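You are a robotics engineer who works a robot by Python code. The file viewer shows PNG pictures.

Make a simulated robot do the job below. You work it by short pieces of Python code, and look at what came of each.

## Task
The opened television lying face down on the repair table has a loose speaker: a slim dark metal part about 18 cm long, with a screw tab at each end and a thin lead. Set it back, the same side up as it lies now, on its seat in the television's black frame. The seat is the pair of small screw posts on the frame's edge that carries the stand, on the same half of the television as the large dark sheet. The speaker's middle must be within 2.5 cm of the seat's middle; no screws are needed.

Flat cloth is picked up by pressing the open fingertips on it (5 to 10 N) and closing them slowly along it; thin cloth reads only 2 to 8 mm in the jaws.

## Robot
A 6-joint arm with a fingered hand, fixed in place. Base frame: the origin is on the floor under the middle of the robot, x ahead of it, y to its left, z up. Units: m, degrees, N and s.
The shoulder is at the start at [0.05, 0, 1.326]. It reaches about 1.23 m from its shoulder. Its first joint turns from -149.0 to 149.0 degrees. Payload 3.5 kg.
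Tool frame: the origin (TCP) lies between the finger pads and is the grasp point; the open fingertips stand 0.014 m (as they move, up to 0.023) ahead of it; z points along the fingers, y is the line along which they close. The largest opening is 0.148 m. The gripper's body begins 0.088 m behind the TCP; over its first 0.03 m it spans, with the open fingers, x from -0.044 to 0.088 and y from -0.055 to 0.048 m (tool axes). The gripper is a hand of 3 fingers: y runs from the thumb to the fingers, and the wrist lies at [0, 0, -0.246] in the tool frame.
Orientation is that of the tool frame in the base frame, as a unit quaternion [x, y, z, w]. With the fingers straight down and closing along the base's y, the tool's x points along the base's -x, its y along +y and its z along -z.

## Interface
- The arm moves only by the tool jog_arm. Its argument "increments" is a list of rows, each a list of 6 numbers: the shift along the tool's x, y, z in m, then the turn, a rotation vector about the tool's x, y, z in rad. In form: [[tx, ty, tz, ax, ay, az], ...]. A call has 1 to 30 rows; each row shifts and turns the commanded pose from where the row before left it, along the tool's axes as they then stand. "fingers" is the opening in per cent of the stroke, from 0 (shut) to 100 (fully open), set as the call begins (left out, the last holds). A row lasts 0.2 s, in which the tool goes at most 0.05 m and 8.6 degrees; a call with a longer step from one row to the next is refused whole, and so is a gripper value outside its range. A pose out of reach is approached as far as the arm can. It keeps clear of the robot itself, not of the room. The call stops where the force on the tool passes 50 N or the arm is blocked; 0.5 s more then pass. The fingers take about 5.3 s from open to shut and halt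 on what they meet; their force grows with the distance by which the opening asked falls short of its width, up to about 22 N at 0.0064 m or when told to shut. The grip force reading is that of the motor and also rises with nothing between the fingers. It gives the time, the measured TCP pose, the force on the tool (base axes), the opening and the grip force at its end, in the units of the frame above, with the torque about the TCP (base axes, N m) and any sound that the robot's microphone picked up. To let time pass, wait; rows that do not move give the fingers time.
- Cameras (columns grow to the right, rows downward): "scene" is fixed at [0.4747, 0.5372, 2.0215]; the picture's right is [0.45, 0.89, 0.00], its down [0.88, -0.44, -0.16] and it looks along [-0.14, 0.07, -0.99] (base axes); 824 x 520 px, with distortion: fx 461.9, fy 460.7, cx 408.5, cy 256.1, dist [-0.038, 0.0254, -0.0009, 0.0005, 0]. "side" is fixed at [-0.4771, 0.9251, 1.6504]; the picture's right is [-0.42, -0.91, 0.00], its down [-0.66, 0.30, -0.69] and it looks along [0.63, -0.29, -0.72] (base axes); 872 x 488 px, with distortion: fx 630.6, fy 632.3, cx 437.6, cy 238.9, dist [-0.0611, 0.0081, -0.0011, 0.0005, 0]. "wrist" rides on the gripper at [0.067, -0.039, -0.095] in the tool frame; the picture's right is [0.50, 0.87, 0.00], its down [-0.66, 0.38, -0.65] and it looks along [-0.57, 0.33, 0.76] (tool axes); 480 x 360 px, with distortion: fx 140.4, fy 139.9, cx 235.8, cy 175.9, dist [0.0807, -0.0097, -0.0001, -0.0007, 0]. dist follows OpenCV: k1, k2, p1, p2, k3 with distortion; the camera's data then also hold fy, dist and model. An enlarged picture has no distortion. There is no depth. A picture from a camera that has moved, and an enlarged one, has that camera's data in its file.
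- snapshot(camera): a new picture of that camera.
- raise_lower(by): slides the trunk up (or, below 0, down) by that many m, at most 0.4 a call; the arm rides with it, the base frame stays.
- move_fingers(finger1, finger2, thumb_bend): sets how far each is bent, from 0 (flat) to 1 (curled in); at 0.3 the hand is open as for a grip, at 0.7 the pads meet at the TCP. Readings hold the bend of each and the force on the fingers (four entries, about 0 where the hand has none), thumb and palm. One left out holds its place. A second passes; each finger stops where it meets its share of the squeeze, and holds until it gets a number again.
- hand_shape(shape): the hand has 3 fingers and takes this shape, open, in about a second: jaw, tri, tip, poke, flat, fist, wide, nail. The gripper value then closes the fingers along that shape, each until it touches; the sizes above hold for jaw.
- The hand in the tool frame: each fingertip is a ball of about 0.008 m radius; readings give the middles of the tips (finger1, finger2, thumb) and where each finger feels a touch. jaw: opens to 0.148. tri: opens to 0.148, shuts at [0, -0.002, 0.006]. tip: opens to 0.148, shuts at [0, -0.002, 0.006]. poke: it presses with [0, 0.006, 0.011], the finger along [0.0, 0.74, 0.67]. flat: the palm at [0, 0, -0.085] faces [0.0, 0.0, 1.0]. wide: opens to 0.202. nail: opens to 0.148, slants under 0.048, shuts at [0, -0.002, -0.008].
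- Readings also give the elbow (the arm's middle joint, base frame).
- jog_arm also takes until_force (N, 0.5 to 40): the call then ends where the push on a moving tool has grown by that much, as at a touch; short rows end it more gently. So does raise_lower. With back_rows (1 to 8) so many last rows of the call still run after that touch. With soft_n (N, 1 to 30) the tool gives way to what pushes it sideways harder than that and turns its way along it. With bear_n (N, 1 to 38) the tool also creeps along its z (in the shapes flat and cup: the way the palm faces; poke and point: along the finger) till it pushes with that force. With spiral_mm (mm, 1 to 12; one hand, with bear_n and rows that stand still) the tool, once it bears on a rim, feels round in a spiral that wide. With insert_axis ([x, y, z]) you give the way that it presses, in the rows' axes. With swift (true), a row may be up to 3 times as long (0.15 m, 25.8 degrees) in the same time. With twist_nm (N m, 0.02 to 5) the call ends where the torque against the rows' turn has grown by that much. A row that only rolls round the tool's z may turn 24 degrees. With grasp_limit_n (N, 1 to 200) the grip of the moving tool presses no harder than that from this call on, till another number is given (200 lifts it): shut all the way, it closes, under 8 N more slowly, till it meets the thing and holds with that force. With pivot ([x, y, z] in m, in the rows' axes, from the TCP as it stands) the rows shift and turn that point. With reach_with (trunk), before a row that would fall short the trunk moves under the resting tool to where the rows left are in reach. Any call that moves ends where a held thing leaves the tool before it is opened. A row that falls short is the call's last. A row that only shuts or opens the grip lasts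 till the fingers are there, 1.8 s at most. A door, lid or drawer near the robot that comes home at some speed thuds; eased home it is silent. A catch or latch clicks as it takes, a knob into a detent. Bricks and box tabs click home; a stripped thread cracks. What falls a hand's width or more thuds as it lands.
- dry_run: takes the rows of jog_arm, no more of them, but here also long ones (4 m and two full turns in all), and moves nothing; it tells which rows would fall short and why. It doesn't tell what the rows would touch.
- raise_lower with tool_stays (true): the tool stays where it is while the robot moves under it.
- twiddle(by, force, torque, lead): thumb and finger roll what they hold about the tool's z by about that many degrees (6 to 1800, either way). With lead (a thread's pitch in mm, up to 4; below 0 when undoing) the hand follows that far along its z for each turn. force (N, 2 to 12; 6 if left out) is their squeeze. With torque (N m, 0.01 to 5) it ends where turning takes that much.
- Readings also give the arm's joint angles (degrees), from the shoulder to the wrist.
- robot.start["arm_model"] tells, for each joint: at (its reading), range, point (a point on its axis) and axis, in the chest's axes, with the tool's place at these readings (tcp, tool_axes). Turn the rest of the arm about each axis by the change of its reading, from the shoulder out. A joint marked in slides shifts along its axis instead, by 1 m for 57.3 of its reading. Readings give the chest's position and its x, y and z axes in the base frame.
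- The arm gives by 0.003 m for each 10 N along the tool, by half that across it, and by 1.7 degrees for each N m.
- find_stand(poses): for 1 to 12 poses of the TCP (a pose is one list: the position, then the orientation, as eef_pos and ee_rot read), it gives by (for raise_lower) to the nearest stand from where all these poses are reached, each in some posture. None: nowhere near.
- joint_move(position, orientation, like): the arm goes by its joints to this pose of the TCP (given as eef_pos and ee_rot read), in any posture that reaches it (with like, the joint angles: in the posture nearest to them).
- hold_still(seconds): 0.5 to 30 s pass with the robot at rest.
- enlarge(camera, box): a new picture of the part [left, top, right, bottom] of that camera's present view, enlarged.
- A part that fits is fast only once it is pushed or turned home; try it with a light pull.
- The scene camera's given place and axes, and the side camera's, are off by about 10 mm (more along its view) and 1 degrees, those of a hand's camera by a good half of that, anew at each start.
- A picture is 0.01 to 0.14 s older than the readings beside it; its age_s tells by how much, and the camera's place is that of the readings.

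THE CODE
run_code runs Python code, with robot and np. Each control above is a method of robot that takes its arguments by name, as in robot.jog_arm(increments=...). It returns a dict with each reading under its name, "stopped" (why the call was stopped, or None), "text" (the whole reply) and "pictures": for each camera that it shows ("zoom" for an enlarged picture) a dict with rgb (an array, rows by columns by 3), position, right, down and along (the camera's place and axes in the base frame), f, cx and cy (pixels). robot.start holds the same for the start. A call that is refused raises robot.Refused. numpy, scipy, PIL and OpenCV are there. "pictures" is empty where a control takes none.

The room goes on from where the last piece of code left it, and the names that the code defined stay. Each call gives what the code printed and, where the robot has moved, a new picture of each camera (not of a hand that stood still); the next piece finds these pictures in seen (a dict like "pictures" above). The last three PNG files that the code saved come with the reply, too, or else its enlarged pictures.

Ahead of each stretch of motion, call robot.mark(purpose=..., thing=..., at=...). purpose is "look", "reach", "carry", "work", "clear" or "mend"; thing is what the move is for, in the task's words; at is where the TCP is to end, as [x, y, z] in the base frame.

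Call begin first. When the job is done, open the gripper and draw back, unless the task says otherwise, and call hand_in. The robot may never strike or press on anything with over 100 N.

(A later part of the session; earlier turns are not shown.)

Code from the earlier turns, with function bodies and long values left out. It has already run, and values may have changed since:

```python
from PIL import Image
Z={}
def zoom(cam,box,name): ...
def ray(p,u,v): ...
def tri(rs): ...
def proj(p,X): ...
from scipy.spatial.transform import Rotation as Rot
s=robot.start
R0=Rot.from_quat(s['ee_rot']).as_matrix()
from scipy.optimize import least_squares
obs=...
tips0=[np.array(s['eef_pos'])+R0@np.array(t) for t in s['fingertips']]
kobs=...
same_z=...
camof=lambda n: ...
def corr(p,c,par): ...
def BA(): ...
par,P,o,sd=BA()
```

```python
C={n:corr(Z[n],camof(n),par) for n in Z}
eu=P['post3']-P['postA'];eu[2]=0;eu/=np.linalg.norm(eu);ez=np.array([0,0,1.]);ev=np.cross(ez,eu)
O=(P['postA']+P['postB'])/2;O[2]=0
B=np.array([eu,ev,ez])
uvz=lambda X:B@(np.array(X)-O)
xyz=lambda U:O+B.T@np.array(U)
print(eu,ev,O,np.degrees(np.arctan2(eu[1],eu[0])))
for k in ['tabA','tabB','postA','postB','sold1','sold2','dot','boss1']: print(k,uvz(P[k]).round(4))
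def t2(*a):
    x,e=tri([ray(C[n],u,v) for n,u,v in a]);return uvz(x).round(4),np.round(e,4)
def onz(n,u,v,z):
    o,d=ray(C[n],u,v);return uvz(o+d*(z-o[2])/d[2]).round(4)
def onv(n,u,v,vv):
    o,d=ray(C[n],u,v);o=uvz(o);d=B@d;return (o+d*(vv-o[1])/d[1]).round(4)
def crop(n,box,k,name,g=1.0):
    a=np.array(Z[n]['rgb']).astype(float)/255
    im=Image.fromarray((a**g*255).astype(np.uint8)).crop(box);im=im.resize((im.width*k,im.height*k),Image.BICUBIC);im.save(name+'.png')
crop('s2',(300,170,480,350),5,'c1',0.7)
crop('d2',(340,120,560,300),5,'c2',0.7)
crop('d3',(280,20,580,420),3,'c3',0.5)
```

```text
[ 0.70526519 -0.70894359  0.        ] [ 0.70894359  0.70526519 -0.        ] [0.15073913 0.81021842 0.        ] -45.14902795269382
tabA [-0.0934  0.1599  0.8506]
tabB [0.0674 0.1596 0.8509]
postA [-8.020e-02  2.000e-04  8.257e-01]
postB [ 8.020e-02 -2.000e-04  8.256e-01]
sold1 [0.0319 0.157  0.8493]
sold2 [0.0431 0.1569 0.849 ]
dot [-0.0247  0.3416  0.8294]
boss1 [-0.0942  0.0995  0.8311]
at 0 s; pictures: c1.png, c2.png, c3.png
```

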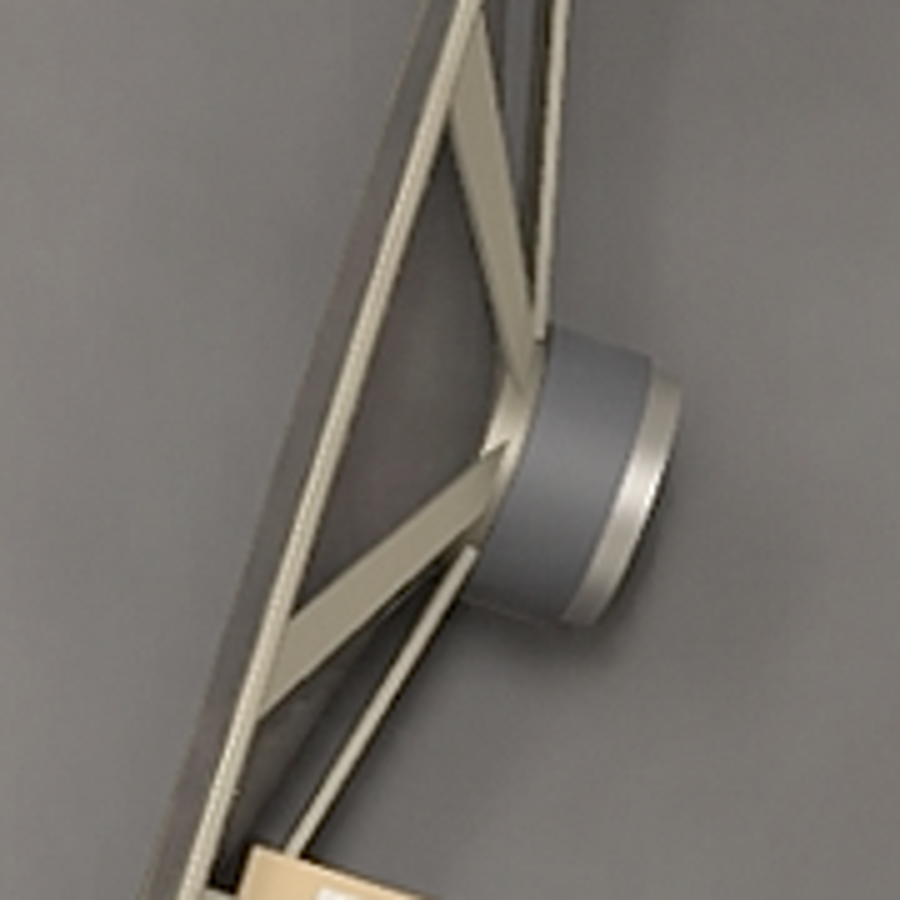

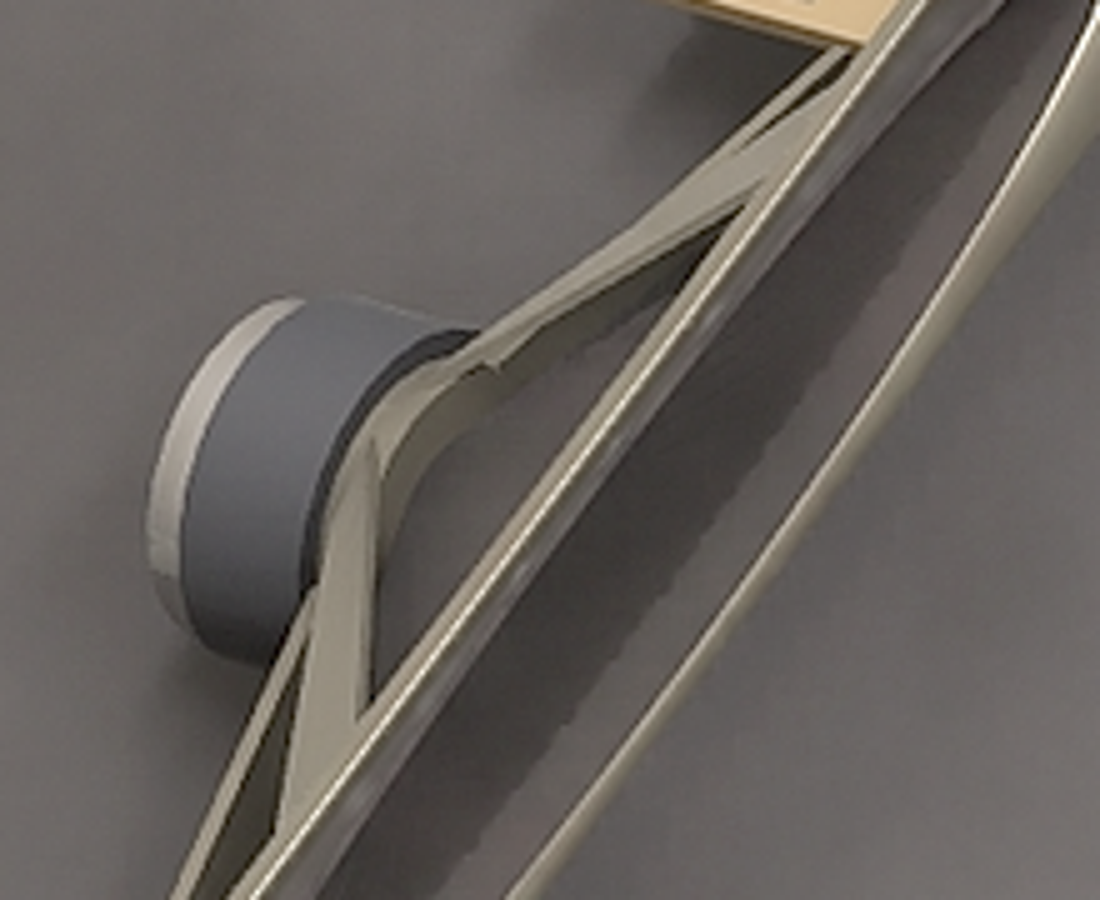

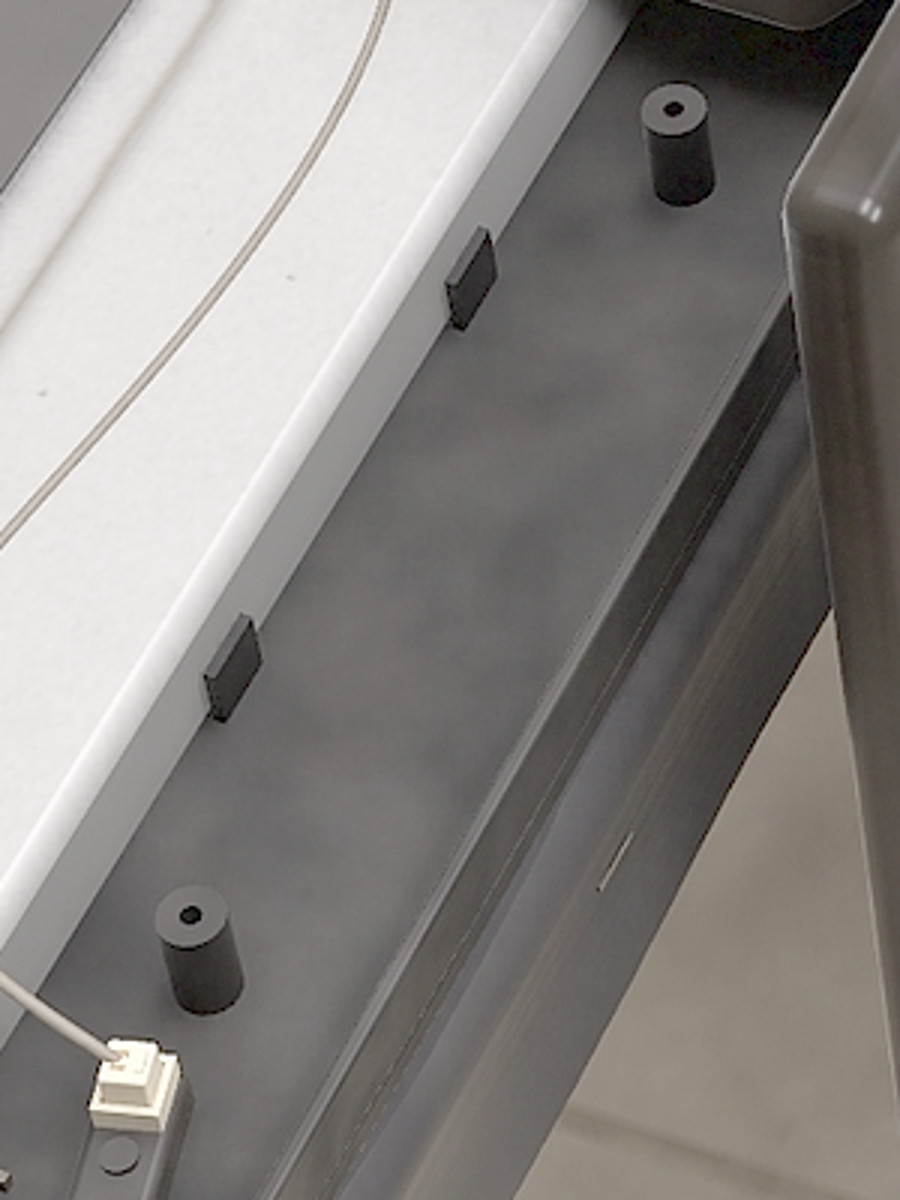

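```python
print('cornA top',t2(('s2',417,98),('d2',335,373)))
print('cornB top',t2(('s2',325,391),('d2',569,64)))
print('cornB bot',t2(('s2',313,401),('d2',581,112)))
print('cornA bot',onv('d2',357,418,0.1425))
print('sheet corner',t2(('s2',289,87),('d2',509,467)), t2(('s2',669,208),('d2',34,308)))
print('strut join top',t2(('s2',300+512/5,170+415/5),('d2',340+395/5,120+400/5)))
for z in (0.843,):
  print('magnet back edges',onz('s2',300+682/5,170+375/5,z),onz('s2',300+592/5,170+626/5,z),'front',onz('s2',300+555/5,170+325/5,z),onz('s2',300+465/5,170+595/5,z))
print('tab corners',onz('s2',443,66,.85),onz('s2',487,80,.85),onz('s2',327,441,.85),onz('s2',371,454,.85))
print('board',[onz('s2',u,v,.849) for u,v in [(352,340),(398,354),(386,392),(340,378)]])
# post base
print('postA base',onv('d3',280+208/3,20+982/3,0),'postB base',onv('d3',280+683/3,20+180/3,0))
zf=0.809
print('panel foot',onz('d3',280+350/3,20+490/3,zf),onz('d3',280+560/3,20+130/3,zf))
print('panel top edge s',onz('s3',440,230,0.825),onz('s3',400,350,0.825))
print('panel top edge d',onv('d3',280+335/3,20+430/3,0.026))
print('wall top s',onz('s3',330,170,0.82),onz('s3',280,320,0.82))
for z in (.81,.815,.82,.825):print(z,'wall top d',onz('d3',280+590/3,20+640/3,z))
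zoom('scene',[365,135,450,320],'s10');zoom('side',[345,130,480,400],'d10')
C={n:corr(Z[n],camof(n),par) for n in Z}
crop('s3',(150,40,530,480),2,'c1',0.5)
```

```text
cornA top (array([-0.0814,  0.1431,  0.8555]), array([0.0001, 0.0001]))
cornB top (array([0.0563, 0.1429, 0.8541]), array([0.0003, 0.0003]))
cornB bot (array([0.0549, 0.1418, 0.8316]), array([0.0001, 0.0001]))
cornA bot [-0.0803  0.1425  0.831 ]
sheet corner (array([-0.0795,  0.0898,  0.8296]), array([0.0007, 0.0007])) (array([-0.0783,  0.2648,  0.83  ]), array([0.0003, 0.0003]))
strut join top (array([-0.0126,  0.157 ,  0.8549]), array([0.0001, 0.0001]))
magnet back edges [-0.0253  0.1713  0.843 ] [-0.0011  0.1703  0.843 ] front [-0.0261  0.1596  0.843 ] [-3.000e-04  1.591e-01  8.430e-01]
tab corners [-0.1015  0.1504  0.85  ] [-0.1013  0.1703  0.85  ] [0.0756 0.1507 0.85  ] [0.0752 0.1702 0.85  ]
board [array([0.0292, 0.1482, 0.849 ]), array([0.029 , 0.1687, 0.849 ]), array([0.0467, 0.1686, 0.849 ]), array([0.047 , 0.1481, 0.849 ])]
postA base [-0.0805  0.      0.8082] postB base [0.0801 0.     0.8078]
panel foot [0.0055 0.0211 0.809 ] [0.0818 0.0225 0.809 ]
panel top edge s [-0.0196  0.0252  0.825 ] [0.0386 0.025  0.825 ]
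panel top edge d [0.0115 0.026  0.8145]
wall top s [-0.0327 -0.0299  0.82  ] [ 0.0406 -0.0297  0.82  ]
0.81 wall top d [-0.0079 -0.0262  0.81  ]
0.815 wall top d [-0.0109 -0.0283  0.815 ]
0.82 wall top d [-0.014  -0.0303  0.82  ]
0.825 wall top d [-0.0171 -0.0324  0.825 ]
s10 (517, 824, 3) {'position': array([0.4747, 0.5372, 2.0215]), 'right': array([0.4505, 0.8928, 0.    ]), 'down': array([ 0.8815, -0.4448, -0.1585]), 'along': array([-0.1415,  0.0714, -0.9874]), 'f': 1286.1, 'cx': 414.7, 'cy': 338.7, 'age_s': 0.101}
d10 (487, 872, 3) {'position': array([-0.4771,  0.9251,  1.6504]), 'right': array([-0.4172, -0.9088,  0.    ]), 'down': array([-0.6571,  0.3017, -0.6908]), 'along': array([ 0.6278, -0.2882, -0.7231]), 'f': 1135.6, 'cx': 481.5, 'cy': 195.9, 'age_s': 0.117}
at 0 s; pictures: s10.png, d10.png, c1.png
```

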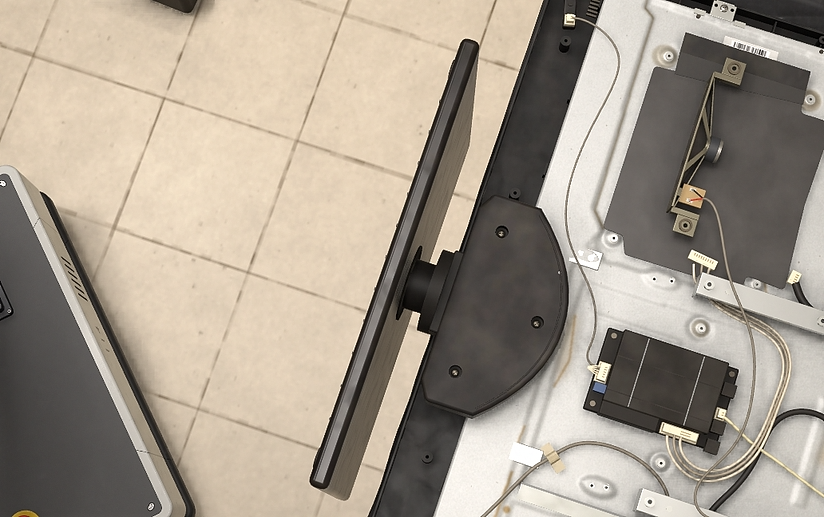

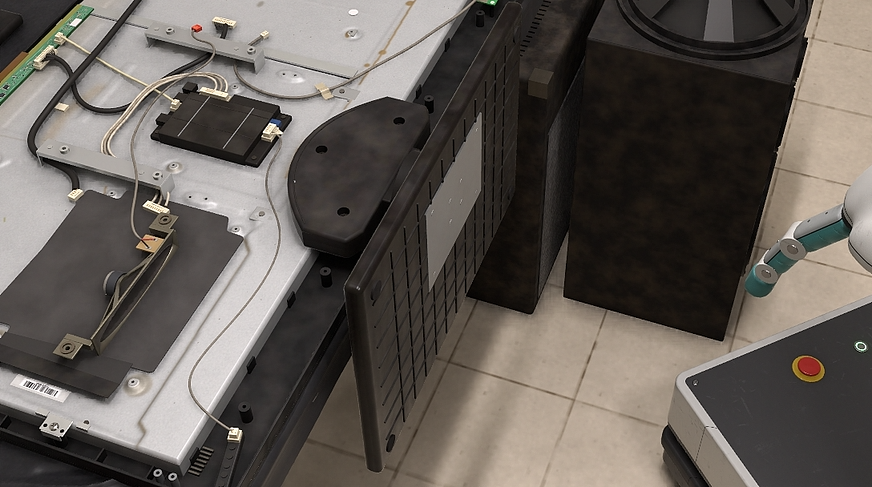

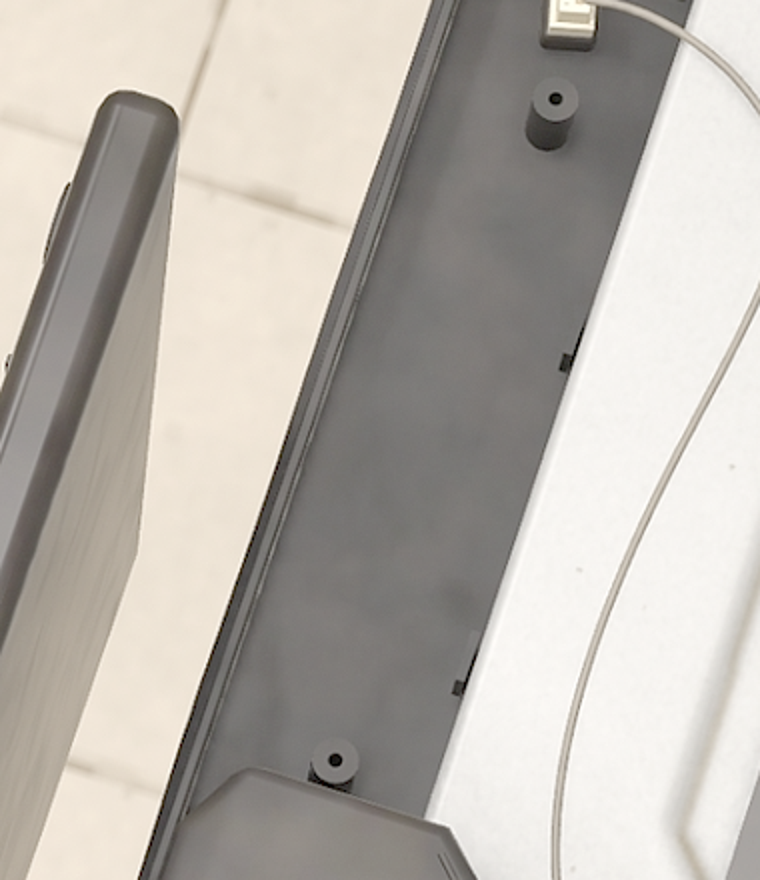

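```python
print('speck',t2(('s3',464,160),('d3',294.3,151)))
print('plate top near',t2(('s3',222,90),('d3',560,88)))
print('plate top far',t2(('s10',317,484),('d10',513,4)))
for z in(.93,.94):print('plate inner edge',onz('s3',239,108,z),onz('s3',140,400,z))
print('block corner',t2(('s3',375,453),('d4',677,408)),t2(('s3',276,425),('d4',770,428)))
print('conn',t2(('s3',436,41),('d3',323,373)))
print('red',t2(('s5',416,294),('d5',385,191)))
cur=robot.start
def pose(r): return np.array(r['eef_pos']),Rot.from_quat(r['ee_rot'])
Rg=Rot.from_matrix(np.array([eu,-ev,-ez]).T)
def rows_from(p,R,way):
    rows=[]
    for q,Q in way:
        rows.append(list(R.inv().apply(q-p))+list((R.inv()*Q).as_rotvec()));p,R=q,Q
    return [[float(a) for a in r] for r in rows]
p0,Rs=pose(cur)
ph=xyz([-0.013,0.149,0.92])
print(ph,Rg.as_quat(),np.degrees((Rg*Rs.inv()).as_rotvec()))
def ease(t): return t*t*(3-2*t)
N=26
rv=(Rg*Rs.inv()).as_rotvec()
way=[]
for i in range(1,N+1):
    a=ease(i/N);q=p0+(ph-p0)*a
    q[2]=p0[2]+(ph[2]-p0[2])*ease(max(0,(i/N-.45)/.55))
    way.append((q,Rot.from_rotvec(rv*a)*Rs))
rows=rows_from(p0,Rs,way)
print(robot.dry_run(increments=rows)['text'])
print(robot.find_stand(poses=[list(xyz([-0.013,0.149,z]))+list(Rg.as_quat()) for z in (0.865,0.90)]+[list(xyz([0,-0.011,z]))+list(Rg.as_quat()) for z in (0.843,0.90)])['text'])
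```

```text
speck (array([-0.0359,  0.0315,  0.8787]), array([0.0066, 0.0066]))
plate top near (array([-0.0076, -0.0768,  0.9346]), array([0.0006, 0.0006]))
plate top far (array([ 0.4022, -0.0764,  0.9322]), array([0.0012, 0.0012]))
plate inner edge [-0.0045 -0.0677  0.93  ] [ 0.125  -0.0672  0.93  ]
plate inner edge [-6.00e-04 -6.68e-02  9.40e-01] [ 0.1277 -0.0663  0.94  ]
block corner (array([0.0952, 0.028 , 0.854 ]), array([0.0008, 0.0008])) (array([ 0.0974, -0.0166,  0.8553]), array([0.0015, 0.0015]))
conn (array([-0.104 , -0.0028,  0.8242]), array([0.0003, 0.0003]))
red (array([0.3383, 0.2798, 0.8527]), array([0.0002, 0.0002]))
[0.24720328 0.9245192  0.92      ] [ 0.92338107 -0.38388463  0.          0.        ] [ 1.34850917e-01 -5.60626547e-02  1.34850917e+02]
would fall short: row 13, 14, 15, 16, 17, 18, 19, 20, 21, 22, 23, 24, 25 (row 13: the arm can't take that pose from this posture; short by 0.024 m and 5.0 degrees; no clear posture reaches the last pose from here; with reach_with the robot looks for a place from which the rows are in reach)
fingertips at the last pose, as now bent (base frame): [[0.269, 0.845, 0.914], [0.169, 0.946, 0.914], [0.306, 0.982, 0.914]]
by: None
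at 0 s; pictures: scene, wrist, side
```

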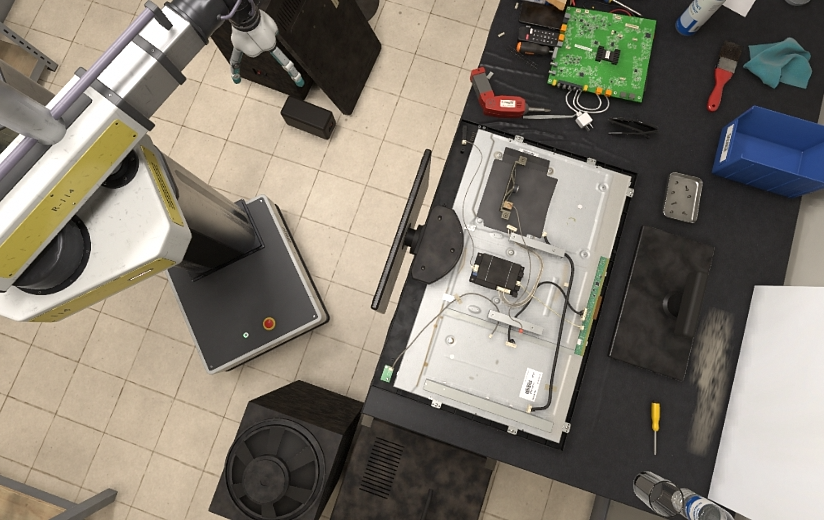

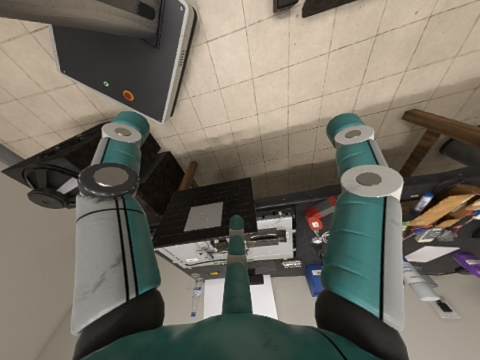

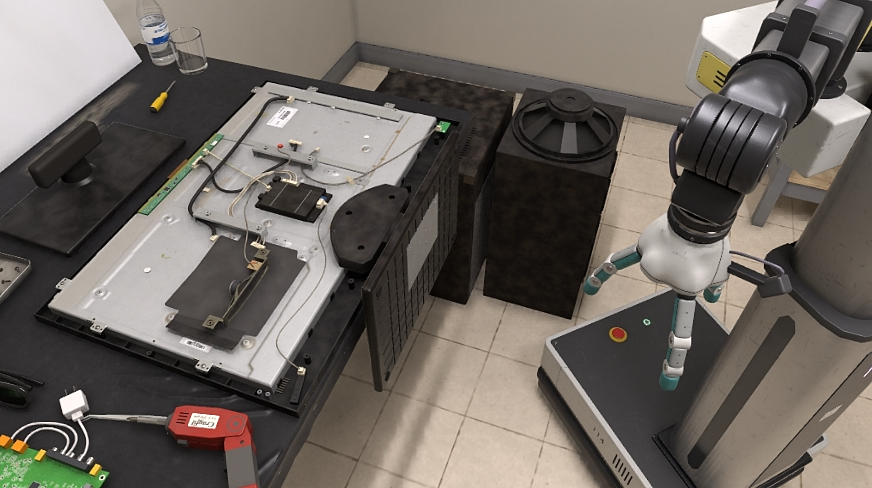

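```python
def fs(U,R): 
    return robot.find_stand(poses=[[float(a) for a in list(xyz(U))+list(R.as_quat())]])['text']
for U in ([-0.013,0.149,0.865],[-0.013,0.149,0.92],[-0.013,0.149,1.079],[0,-0.011,0.843],[0,-0.011,1.079]):
    print(U,[fs(U,Rot.from_euler('z',a,degrees=True)*Rg) for a in (0,-60,-120,180)])
def dr(way,p=p0,R=Rs): return robot.dry_run(increments=rows_from(p,R,way))['text']
q=ph.copy();q[2]=p0[2]
print('level',dr([(q,Rg)]))
print('level norot',dr([(q,Rs)]))
for d in (0.01,0.03,0.06,0.15):print('down',d,dr([(p0-[0,0,d],Rs)]))
way=[(p0+(q-p0)*ease(i/N),Rot.from_rotvec(rv*ease(i/N))*Rs) for i in range(1,N+1)]
print(dr(way))
```

```text
[-0.013, 0.149, 0.865] ['by: None', 'by: None', 'by: None', 'by: None']
[-0.013, 0.149, 0.92] ['by: None', 'by: None', 'by: None', 'by: None']
[-0.013, 0.149, 1.079] ['by: None', 'by: None', 'by: None', 'by: None']
[0, -0.011, 0.843] ['by: None', 'by: None', 'by: None', 'by: None']
[0, -0.011, 1.079] ['by: 0.0', 'by: 0.0', 'by: 0.0', 'by: 0.0']
level every row is in reach
fingertips at the last pose, as now bent (base frame): [[0.268, 0.845, 1.074], [0.168, 0.946, 1.074], [0.306, 0.983, 1.074]]
level norot every row is in reach
fingertips at the last pose, as now bent (base frame): [[0.176, 0.966, 1.074], [0.318, 0.966, 1.074], [0.247, 0.843, 1.074]]
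down 0.01 would fall short: row 1 (row 1: the arm can't take that pose from this posture; short by 0.01 m and 0.0 degrees; no clear posture reaches the last pose from here; with reach_with the robot looks for a place from which the rows are in reach)
fingertips at the last pose, as now bent (base frame): [[-0.272, 0.55, 1.064], [-0.13, 0.55, 1.064], [-0.201, 0.427, 1.064]]
down 0.03 would fall short: row 1 (row 1: the arm can't take that pose from this posture; short by 0.03 m and 0.0 degrees; no clear posture reaches the last pose from here; with reach_with the robot looks for a place from which the rows are in reach)
fingertips at the last pose, as now bent (base frame): [[-0.272, 0.55, 1.044], [-0.13, 0.55, 1.044], [-0.201, 0.427, 1.044]]
down 0.06 would fall short: row 1 (row 1: the arm can't take that pose from this posture; short by 0.06 m and 0.0 degrees; no clear posture reaches the last pose from here; with reach_with the robot looks for a place from which the rows are in reach)
fingertips at the last pose, as now bent (base frame): [[-0.272, 0.55, 1.014], [-0.13, 0.55, 1.014], [-0.201, 0.427, 1.014]]
down 0.15 would fall short: row 1 (row 1: the arm can't take that pose from this posture; short by 0.15 m and 0.0 degrees; the last pose is in reach with the trunk moved by -0.15 m; with reach_with the robot looks for a place from which the rows are in reach)
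fingertips at the last pose, as now bent (base frame): [[-0.272, 0.55, 0.924], [-0.13, 0.55, 0.924], [-0.201, 0.427, 0.924]]
every row is in reach
fingertips at the last pose, as now bent (base frame): [[0.268, 0.845, 1.073], [0.168, 0.946, 1.073], [0.306, 0.982, 1.073]]
at 0 s; pictures: scene, wrist, side
```

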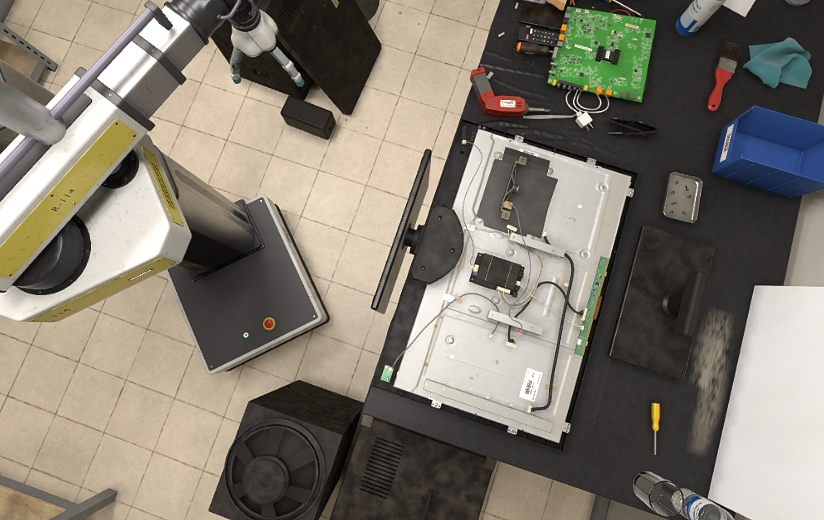

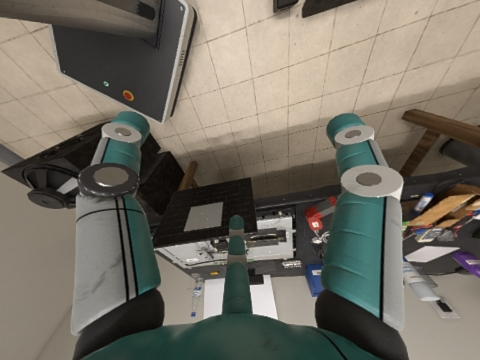

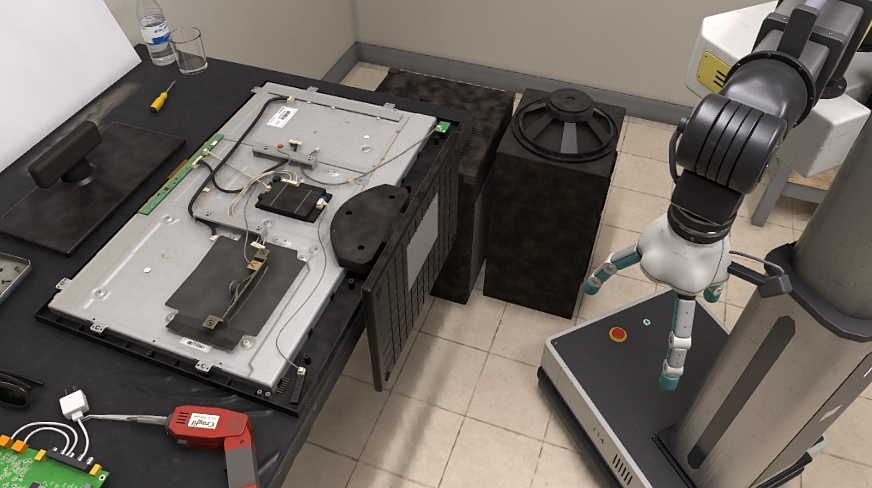

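```python
def show(r):
    global cur
    cur=r
    p,R=pose(r)
    print(r['text'])
    print('TCP uvz',uvz(p).round(4),'rot err',np.degrees((R*Rg.inv()).as_rotvec()).round(2))
    print('tips uvz',[uvz(p+R.apply(t)).round(4) for t in r['fingertips']])
robot.mark(purpose='reach',thing='speaker',at=[float(a) for a in xyz([-0.013,0.149,0.865])])
r=robot.jog_arm(increments=rows_from(p0,Rs,way),fingers=50)
show(r)
if r['stopped'] is None and np.linalg.norm(np.array(r['eef_pos'])-q)<0.01:
    r=robot.raise_lower(by=float(0.905-r['eef_pos'][2]),)
    show(r)
```

```text
time_s: 5.7
eef_pos: [0.2483, 0.9248, 1.0788]
ee_rot: [0.923, -0.385, 0.0, 0.002]
force: [-0.1, 0.1, -0.2]
wrist_torque: [-0.03, -0.01, 0.03]
grip_width: 0.0732
finger_force: 0.1
shape: jaw
bend: [0.5, 0.5, 0.5]
finger forces: [0.0, 0.0, 0.0, 0.0, 0.0, 0.1]
fingertips: [[0.0393, 0.0228, 0.0064], [-0.0387, 0.0236, 0.006], [-0.0004, -0.0447, 0.0058]]
joint angles: [-77.9, 0.0, 15.1, 13.9, 0.1, -90.2, -146.9]
elbow: [0.2268, 0.8247, 1.3267]
joints allow a turn about the tool's z of: [320.0, -20.0]
trunk travel left (down, up): [-0.841, 0.129]
chest position: [-0.0003, 0.0002, 1.3249]
chest axes: [[1.0, 0.0, 0.0001], [0.0, 1.0, -0.0002], [-0.0001, 0.0002, 1.0]]
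TCP uvz [-0.0124  0.15    1.0788] rot err [-0.21  0.09 -0.13]
tips uvz [array([0.0268, 0.1271, 1.0725]), array([-0.0512,  0.1264,  1.0728]), array([-0.0127,  0.1947,  1.0728])]
time_s: 8.2
eef_pos: [0.2491, 0.9244, 0.9061]
ee_rot: [0.923, -0.385, -0.001, 0.002]
force: [0.1, -0.3, -0.1]
wrist_torque: [0.01, 0.0, -0.02]
grip_width: 0.0732
finger_force: 0.0
shape: jaw
bend: [0.5, 0.5, 0.5]
finger forces: [0.0, 0.0, 0.1, 0.0, 0.1, 0.0]
fingertips: [[0.0393, 0.0228, 0.0064], [-0.0387, 0.0236, 0.006], [-0.0004, -0.0447, 0.0058]]
joint angles: [-77.9, 0.0, 15.1, 13.8, 0.1, -90.2, -146.8]
elbow: [0.228, 0.8264, 1.1529]
trunk travel left (down, up): [-0.667, 0.303]
chest position: [0.0007, 0.0006, 1.1521]
chest axes: [[1.0, 0.0, 0.0], [0.0, 1.0, -0.0002], [0.0, 0.0002, 1.0]]
TCP uvz [-0.0116  0.1503  0.9061] rot err [-0.17  0.19 -0.13]
tips uvz [array([0.0277, 0.1273, 0.8998]), array([-0.0503,  0.1267,  0.9002]), array([-0.0119,  0.1949,  0.9001])]
at 8 s; pictures: scene, wrist, side
```

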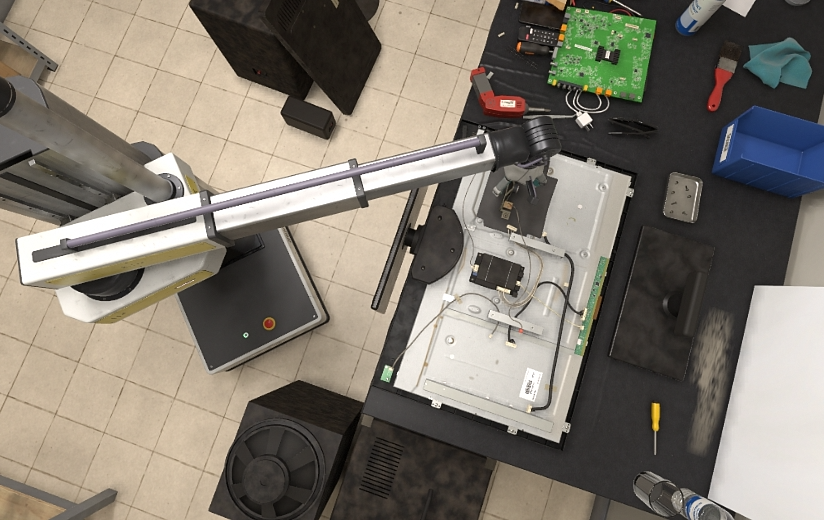

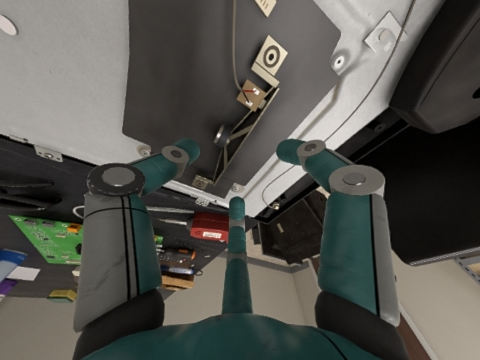

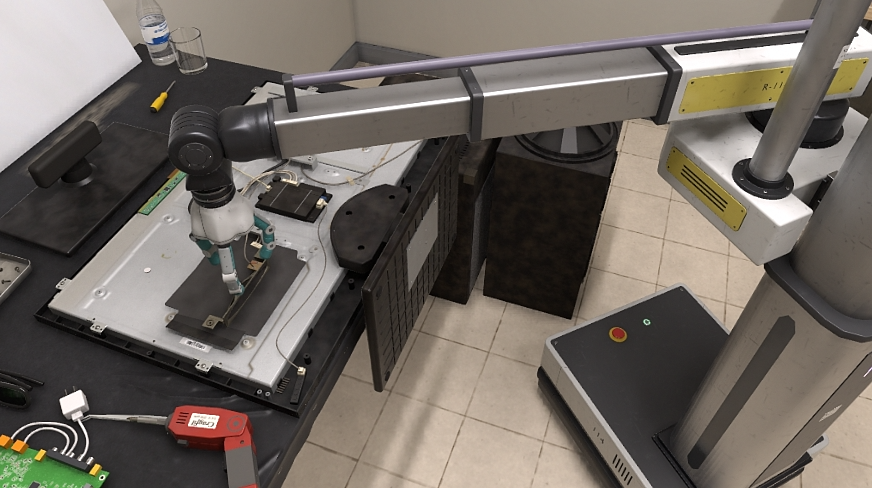

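```python
hov=cur
zoom('scene',[470,150,570,230],'s11');zoom('side',[175,215,295,335],'d11');zoom('wrist',[170,20,400,215],'w2')
C={n:corr(Z[n],camof(n),par) for n in Z}
p,R=pose(hov);tips1=[p+R.apply(t) for t in hov['fingertips']]
for n in('s11','d11','w2'):
    print(n,[proj(C[n],X).round(1) for X in tips1])
for k in ['tabA','tabB','sold1','sold2','boss3','boss1','postA','postB']: print(k,proj(C['w2'],P[k]).round(1))
```

```text
s11 (517, 824, 3) {'position': array([0.4747, 0.5372, 2.0215]), 'right': array([0.4505, 0.8928, 0.    ]), 'down': array([ 0.8815, -0.4448, -0.1585]), 'along': array([-0.1415,  0.0714, -0.9874]), 'f': 2963.9, 'cx': -306.0, 'cy': 685.5, 'age_s': 0.086}
d11 (487, 872, 3) {'position': array([-0.4771,  0.9251,  1.6504]), 'right': array([-0.4172, -0.9088,  0.    ]), 'down': array([-0.6571,  0.3017, -0.6908]), 'along': array([ 0.6278, -0.2882, -0.7231]), 'f': 2533.8, 'cx': 1258.0, 'cy': 96.4, 'age_s': 0.103}
w2 (358, 480, 3) {'position': array([0.3238, 0.9026, 1.0002]), 'right': array([-0.2649, -0.9642,  0.0039]), 'down': array([-0.7284,  0.2027,  0.6545]), 'along': array([-0.6319,  0.1706, -0.7561]), 'f': 274.3, 'cx': 154.5, 'cy': 282.8, 'age_s': 0.11}
s11 [array([291. , 272.6]), array([347. ,  89.6]), array([487.4, 231.9])]
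d11 [array([547.3, 154.7]), array([441.3, 296. ]), array([345.7, 179.6])]
w2 [array([247.1, 233.7]), array([153.6, 338.1]), array([ 56.2, 234.9])]
tabA [ 87.2 302.3]
tabB [225.   70.2]
sold1 [183.  150.1]
sold2 [196.1 128.4]
boss3 [344.4  81.7]
boss1 [155.7 311.6]
postA [249.5 333.8]
postB [419.5 199.8]
at 8 s; pictures: s11.png, d11.png, w2.png
```

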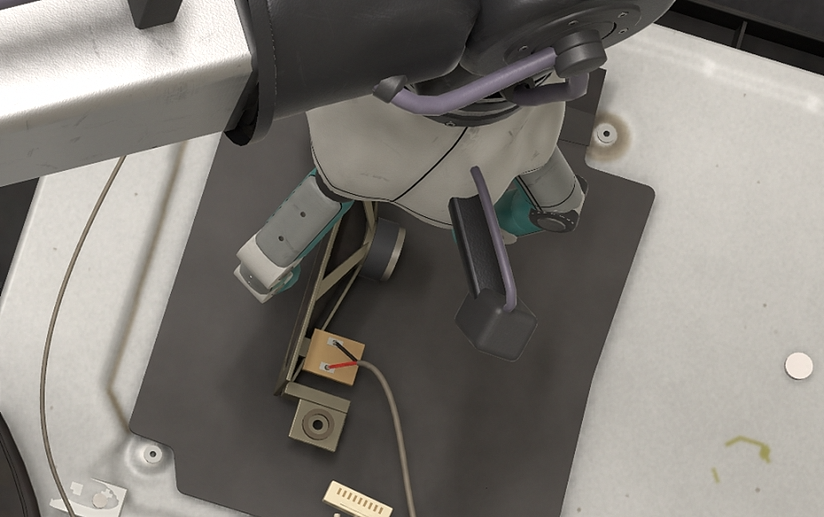

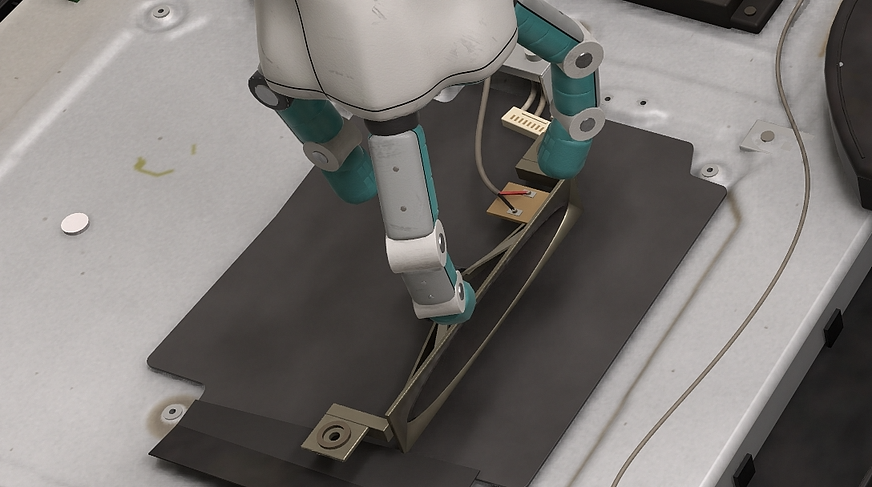

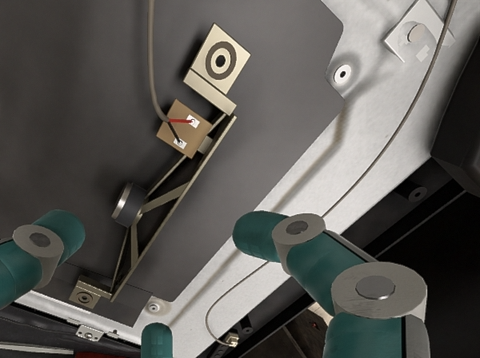

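```python
zoom('wrist',[230,30,360,120],'w3');zoom('wrist',[160,110,310,222],'w4');zoom('side',[190,225,285,305],'d12')
```

```text
w3 (358, 480, 3) {'position': array([0.3238, 0.9026, 1.0002]), 'right': array([-0.2649, -0.9642,  0.0039]), 'down': array([-0.7284,  0.2027,  0.6545]), 'along': array([-0.6319,  0.1706, -0.7561]), 'f': 547.8, 'cx': 22.3, 'cy': 549.6, 'age_s': 0.11}
w4 (358, 480, 3) {'position': array([0.3238, 0.9026, 1.0002]), 'right': array([-0.2649, -0.9642,  0.0039]), 'down': array([-0.7284,  0.2027,  0.6545]), 'along': array([-0.6319,  0.1706, -0.7561]), 'f': 453.8, 'cx': 242.1, 'cy': 210.0, 'age_s': 0.11}
d12 (487, 872, 3) {'position': array([-0.4771,  0.9251,  1.6504]), 'right': array([-0.4172, -0.9088,  0.    ]), 'down': array([-0.6571,  0.3017, -0.6908]), 'along': array([ 0.6278, -0.2882, -0.7231]), 'f': 3810.3, 'cx': 1655.2, 'cy': 83.7, 'age_s': 0.103}
at 8 s; pictures: w3.png, w4.png, d12.png
```

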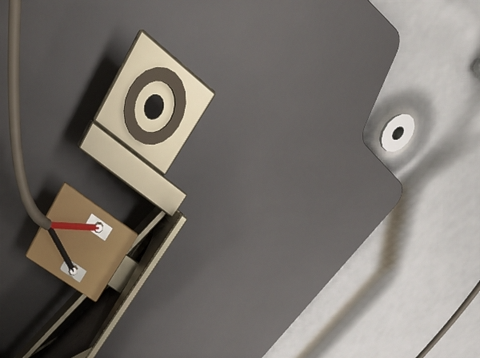

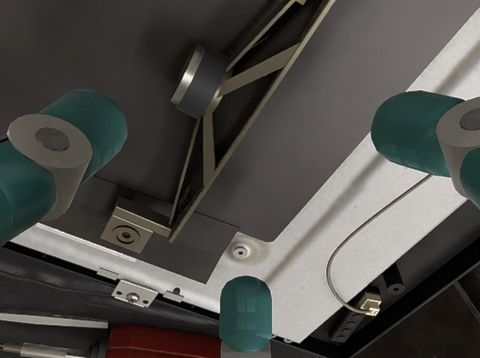

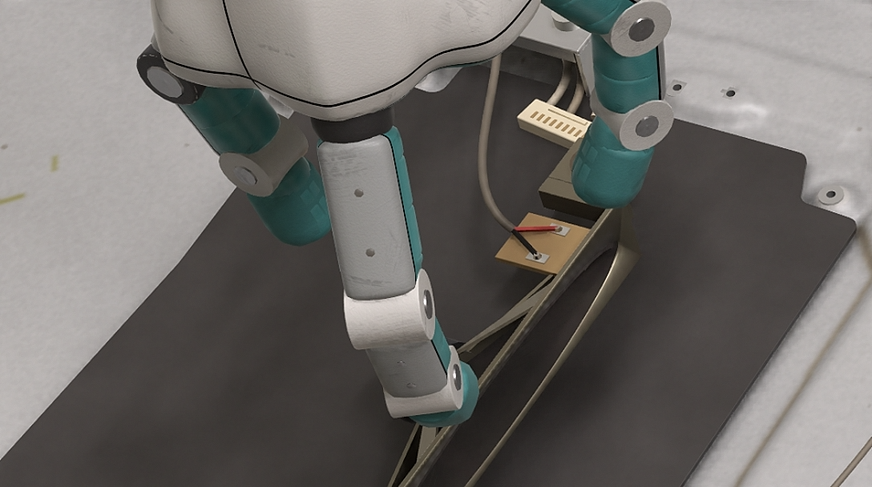

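```python
obs['tabB']+=[('w3',154,106),('s11',317,424)]
obs['sold1']+=[('w3',73,269),('d12',537,256)]
obs['sold2']+=[('w3',99,227),('d12',559,229)]
obs['boss3']+=[('w3',398,133),('d12',831,194)]
obs['tabA']+=[('w4',126,235)]
obs['boss1']+=[('w4',241,251)]
obs['postA']+=[('w4',396,289)]
obs['n1']+=[('w4',133,296)]
obs['postB']+=[('w2',418.5,193.5)]
kobs=kobs[:6]+[(tips1[0],'d12',606,175,4),(tips1[1],'d12',444,393,4),(tips1[2],'d12',299,213,4),(tips1[0],'w4',406,127,4),(tips1[1],'w4',245,299,4),(tips1[2],'w4',93,123,4)]
par,P,o,sd=BA()
print(o.cost,len(o.fun),np.abs(o.fun).max())
for c in range(3): print(par[6*c:6*c+3].round(4),np.degrees(par[6*c+3:6*c+6]).round(2))
C={n:corr(Z[n],camof(n),par) for n in Z}
for X,n,u,v,_ in kobs: print(n,(proj(C[n],X)-[u,v]).round(1))
for i,k in enumerate(list(P)[:10]): print(k,uvz(P[k]).round(4),sd[18+3*i:21+3*i].round(4))
print('cornA top',t2(('s2',417,98),('d2',335,373),('w4',171,241)))
print('cornB top',t2(('s2',325,391),('d2',569,64),('w3',184,217)))
print('cornB bot',t2(('s2',313,401),('d2',581,112)))
print('strut join top',t2(('s2',300+512/5,170+415/5),('d2',340+395/5,120+400/5)))
print('sheet corner',t2(('s2',669,208),('d2',34,308)),t2(('w3',402,190),('d12',857,222)))
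```

```text
17.637076603003223 224 1.3019821194790069
[-0.0052 -0.0019 -0.0008] [-0.11 -0.69 -0.09]
[ 0.0031  0.001  -0.0058] [0.27 0.69 0.14]
[-0.0026 -0.0026 -0.0018] [ 0.09  0.14 -0.5 ]
d6 [-0.7  0.1]
d6 [3.5 2. ]
d6 [-2.1  2.9]
s6 [-3.3 -2.9]
s6 [1.5 0.1]
w0 [ 3.7 -3.6]
d12 [-5.1  1.5]
d12 [-1.2 -5.2]
d12 [0.6 0.7]
w4 [-3.7 -0.5]
w4 [ 1.4 -1.3]
w4 [-2.5  4.5]
tabA [-0.0937  0.1649  0.8498] [0.0006 0.0005 0.0007]
tabB [0.0682 0.165  0.8499] [0.0005 0.0005 0.0008]
postA [-0.0801  0.0041  0.8245] [0.0005 0.0004 0.0007]
postB [0.0817 0.0039 0.8245] [0.0005 0.0005 0.0008]
boss1 [-0.0942  0.104   0.8301] [0.0006 0.0004 0.0008]
boss2 [-0.0952  0.2457  0.8304] [0.0007 0.0006 0.0008]
boss3 [0.0956 0.1065 0.8306] [0.0005 0.0005 0.0007]
dot [-0.0246  0.3482  0.8285] [0.001  0.0008 0.0012]
sold1 [0.0326 0.1621 0.8486] [0.0005 0.0004 0.0007]
sold2 [0.0437 0.1618 0.8485] [0.0005 0.0005 0.0007]
cornA top (array([-0.0816,  0.1476,  0.8552]), array([0.0005, 0.0002, 0.0005]))
cornB top (array([0.0565, 0.1475, 0.854 ]), array([0.0009, 0.0003, 0.0009]))
cornB bot (array([0.0557, 0.1469, 0.8307]), array([0.0001, 0.0001]))
strut join top (array([-0.0123,  0.162 ,  0.8541]), array([0.0001, 0.0001]))
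sheet corner (array([-0.0785,  0.2707,  0.829 ]), array([0.0003, 0.0003])) (array([0.0889, 0.0945, 0.83  ]), array([0.0002, 0.0002]))
at 8 s; pictures: none, as the robot has not moved
```

```python
def level(dU,n=1,dyaw=0,**kw):
    p,R=pose(cur);d=B.T@np.array([dU[0],dU[1],0.])
    Rl=Rg
    way=[(p+d*ease(i/n),Rot.from_euler('z',dyaw*ease(i/n),degrees=True)*Rl) for i in range(1,n+1)]
    return robot.jog_arm(increments=rows_from(p,Rl,way),**kw)
G=np.array([-0.0127,0.1538,0.8555])
robot.mark(purpose='reach',thing='speaker',at=[float(a) for a in xyz(G)])
show(level(G-uvz(cur['eef_pos']),1))
show(robot.raise_lower(by=float(G[2]-cur['eef_pos'][2]),until_force=6))
zoom('wrist',[160,90,320,210],'w5');zoom('side',[190,240,295,330],'d13')
```

```text
time_s: 8.8
eef_pos: [0.2501, 0.9286, 0.9061]
ee_rot: [0.923, -0.385, -0.001, 0.002]
force: [0.2, 0.0, -0.3]
wrist_torque: [0.0, 0.01, -0.01]
grip_width: 0.0732
finger_force: 0.0
shape: jaw
bend: [0.5, 0.5, 0.5]
finger forces: [0.0, 0.0, 0.0, 0.1, 0.0, 0.0]
fingertips: [[0.0393, 0.0228, 0.0064], [-0.0387, 0.0236, 0.006], [-0.0004, -0.0447, 0.0058]]
joint angles: [-77.8, 0.0, 15.3, 14.0, 0.1, -90.2, -146.9]
elbow: [0.2291, 0.8299, 1.1493]
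joints allow a turn about the tool's z of: [320.0, -20.0]
trunk travel left (down, up): [-0.667, 0.303]
chest position: [0.0007, 0.0008, 1.1521]
chest axes: [[1.0, 0.0, 0.0], [0.0, 1.0, -0.0003], [0.0, 0.0003, 1.0]]
TCP uvz [-0.0139  0.1539  0.9061] rot err [-0.17  0.19 -0.13]
tips uvz [array([0.0254, 0.131 , 0.8998]), array([-0.0526,  0.1304,  0.9002]), array([-0.0141,  0.1986,  0.9001])]
time_s: 12.6
eef_pos: [0.2501, 0.9283, 0.8552]
ee_rot: [0.923, -0.385, -0.001, 0.002]
force: [-0.5, -0.9, 0.0]
wrist_torque: [0.01, -0.01, 0.0]
grip_width: 0.0732
finger_force: 0.0
shape: jaw
bend: [0.5, 0.5, 0.5]
finger forces: [0.0, 0.1, 0.1, 0.0, 0.0, 0.1]
fingertips: [[0.0393, 0.0228, 0.0064], [-0.0387, 0.0236, 0.006], [-0.0004, -0.0447, 0.0058]]
joint angles: [-77.8, 0.0, 15.2, 14.0, 0.1, -90.2, -146.9]
elbow: [0.2309, 0.83, 1.0982]
trunk travel left (down, up): [-0.616, 0.354]
chest position: [-0.0008, 0.0001, 1.1004]
chest axes: [[1.0, 0.0, 0.0], [0.0, 1.0, -0.0003], [0.0, 0.0003, 1.0]]
TCP uvz [-0.0136  0.1537  0.8552] rot err [-0.17  0.19 -0.13]
tips uvz [array([0.0256, 0.1308, 0.8489]), array([-0.0524,  0.1302,  0.8493]), array([-0.0139,  0.1984,  0.8492])]
w5 (358, 480, 3) {'position': array([0.3254, 0.9057, 0.9493]), 'right': array([-0.2641, -0.9645,  0.0045]), 'down': array([-0.7285,  0.2025,  0.6545]), 'along': array([-0.6322,  0.1695, -0.756 ]), 'f': 426.8, 'cx': 227.7, 'cy': 254.8, 'age_s': 0.091}
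d13 (487, 872, 3) {'position': array([-0.4771,  0.9251,  1.6504]), 'right': array([-0.4172, -0.9088,  0.    ]), 'down': array([-0.6571,  0.3017, -0.6908]), 'along': array([ 0.6278, -0.2882, -0.7231]), 'f': 3380.8, 'cx': 1491.3, 'cy': -6.1, 'age_s': 0.116}
at 13 s; pictures: scene, wrist, side, w5.png, d13.png
```

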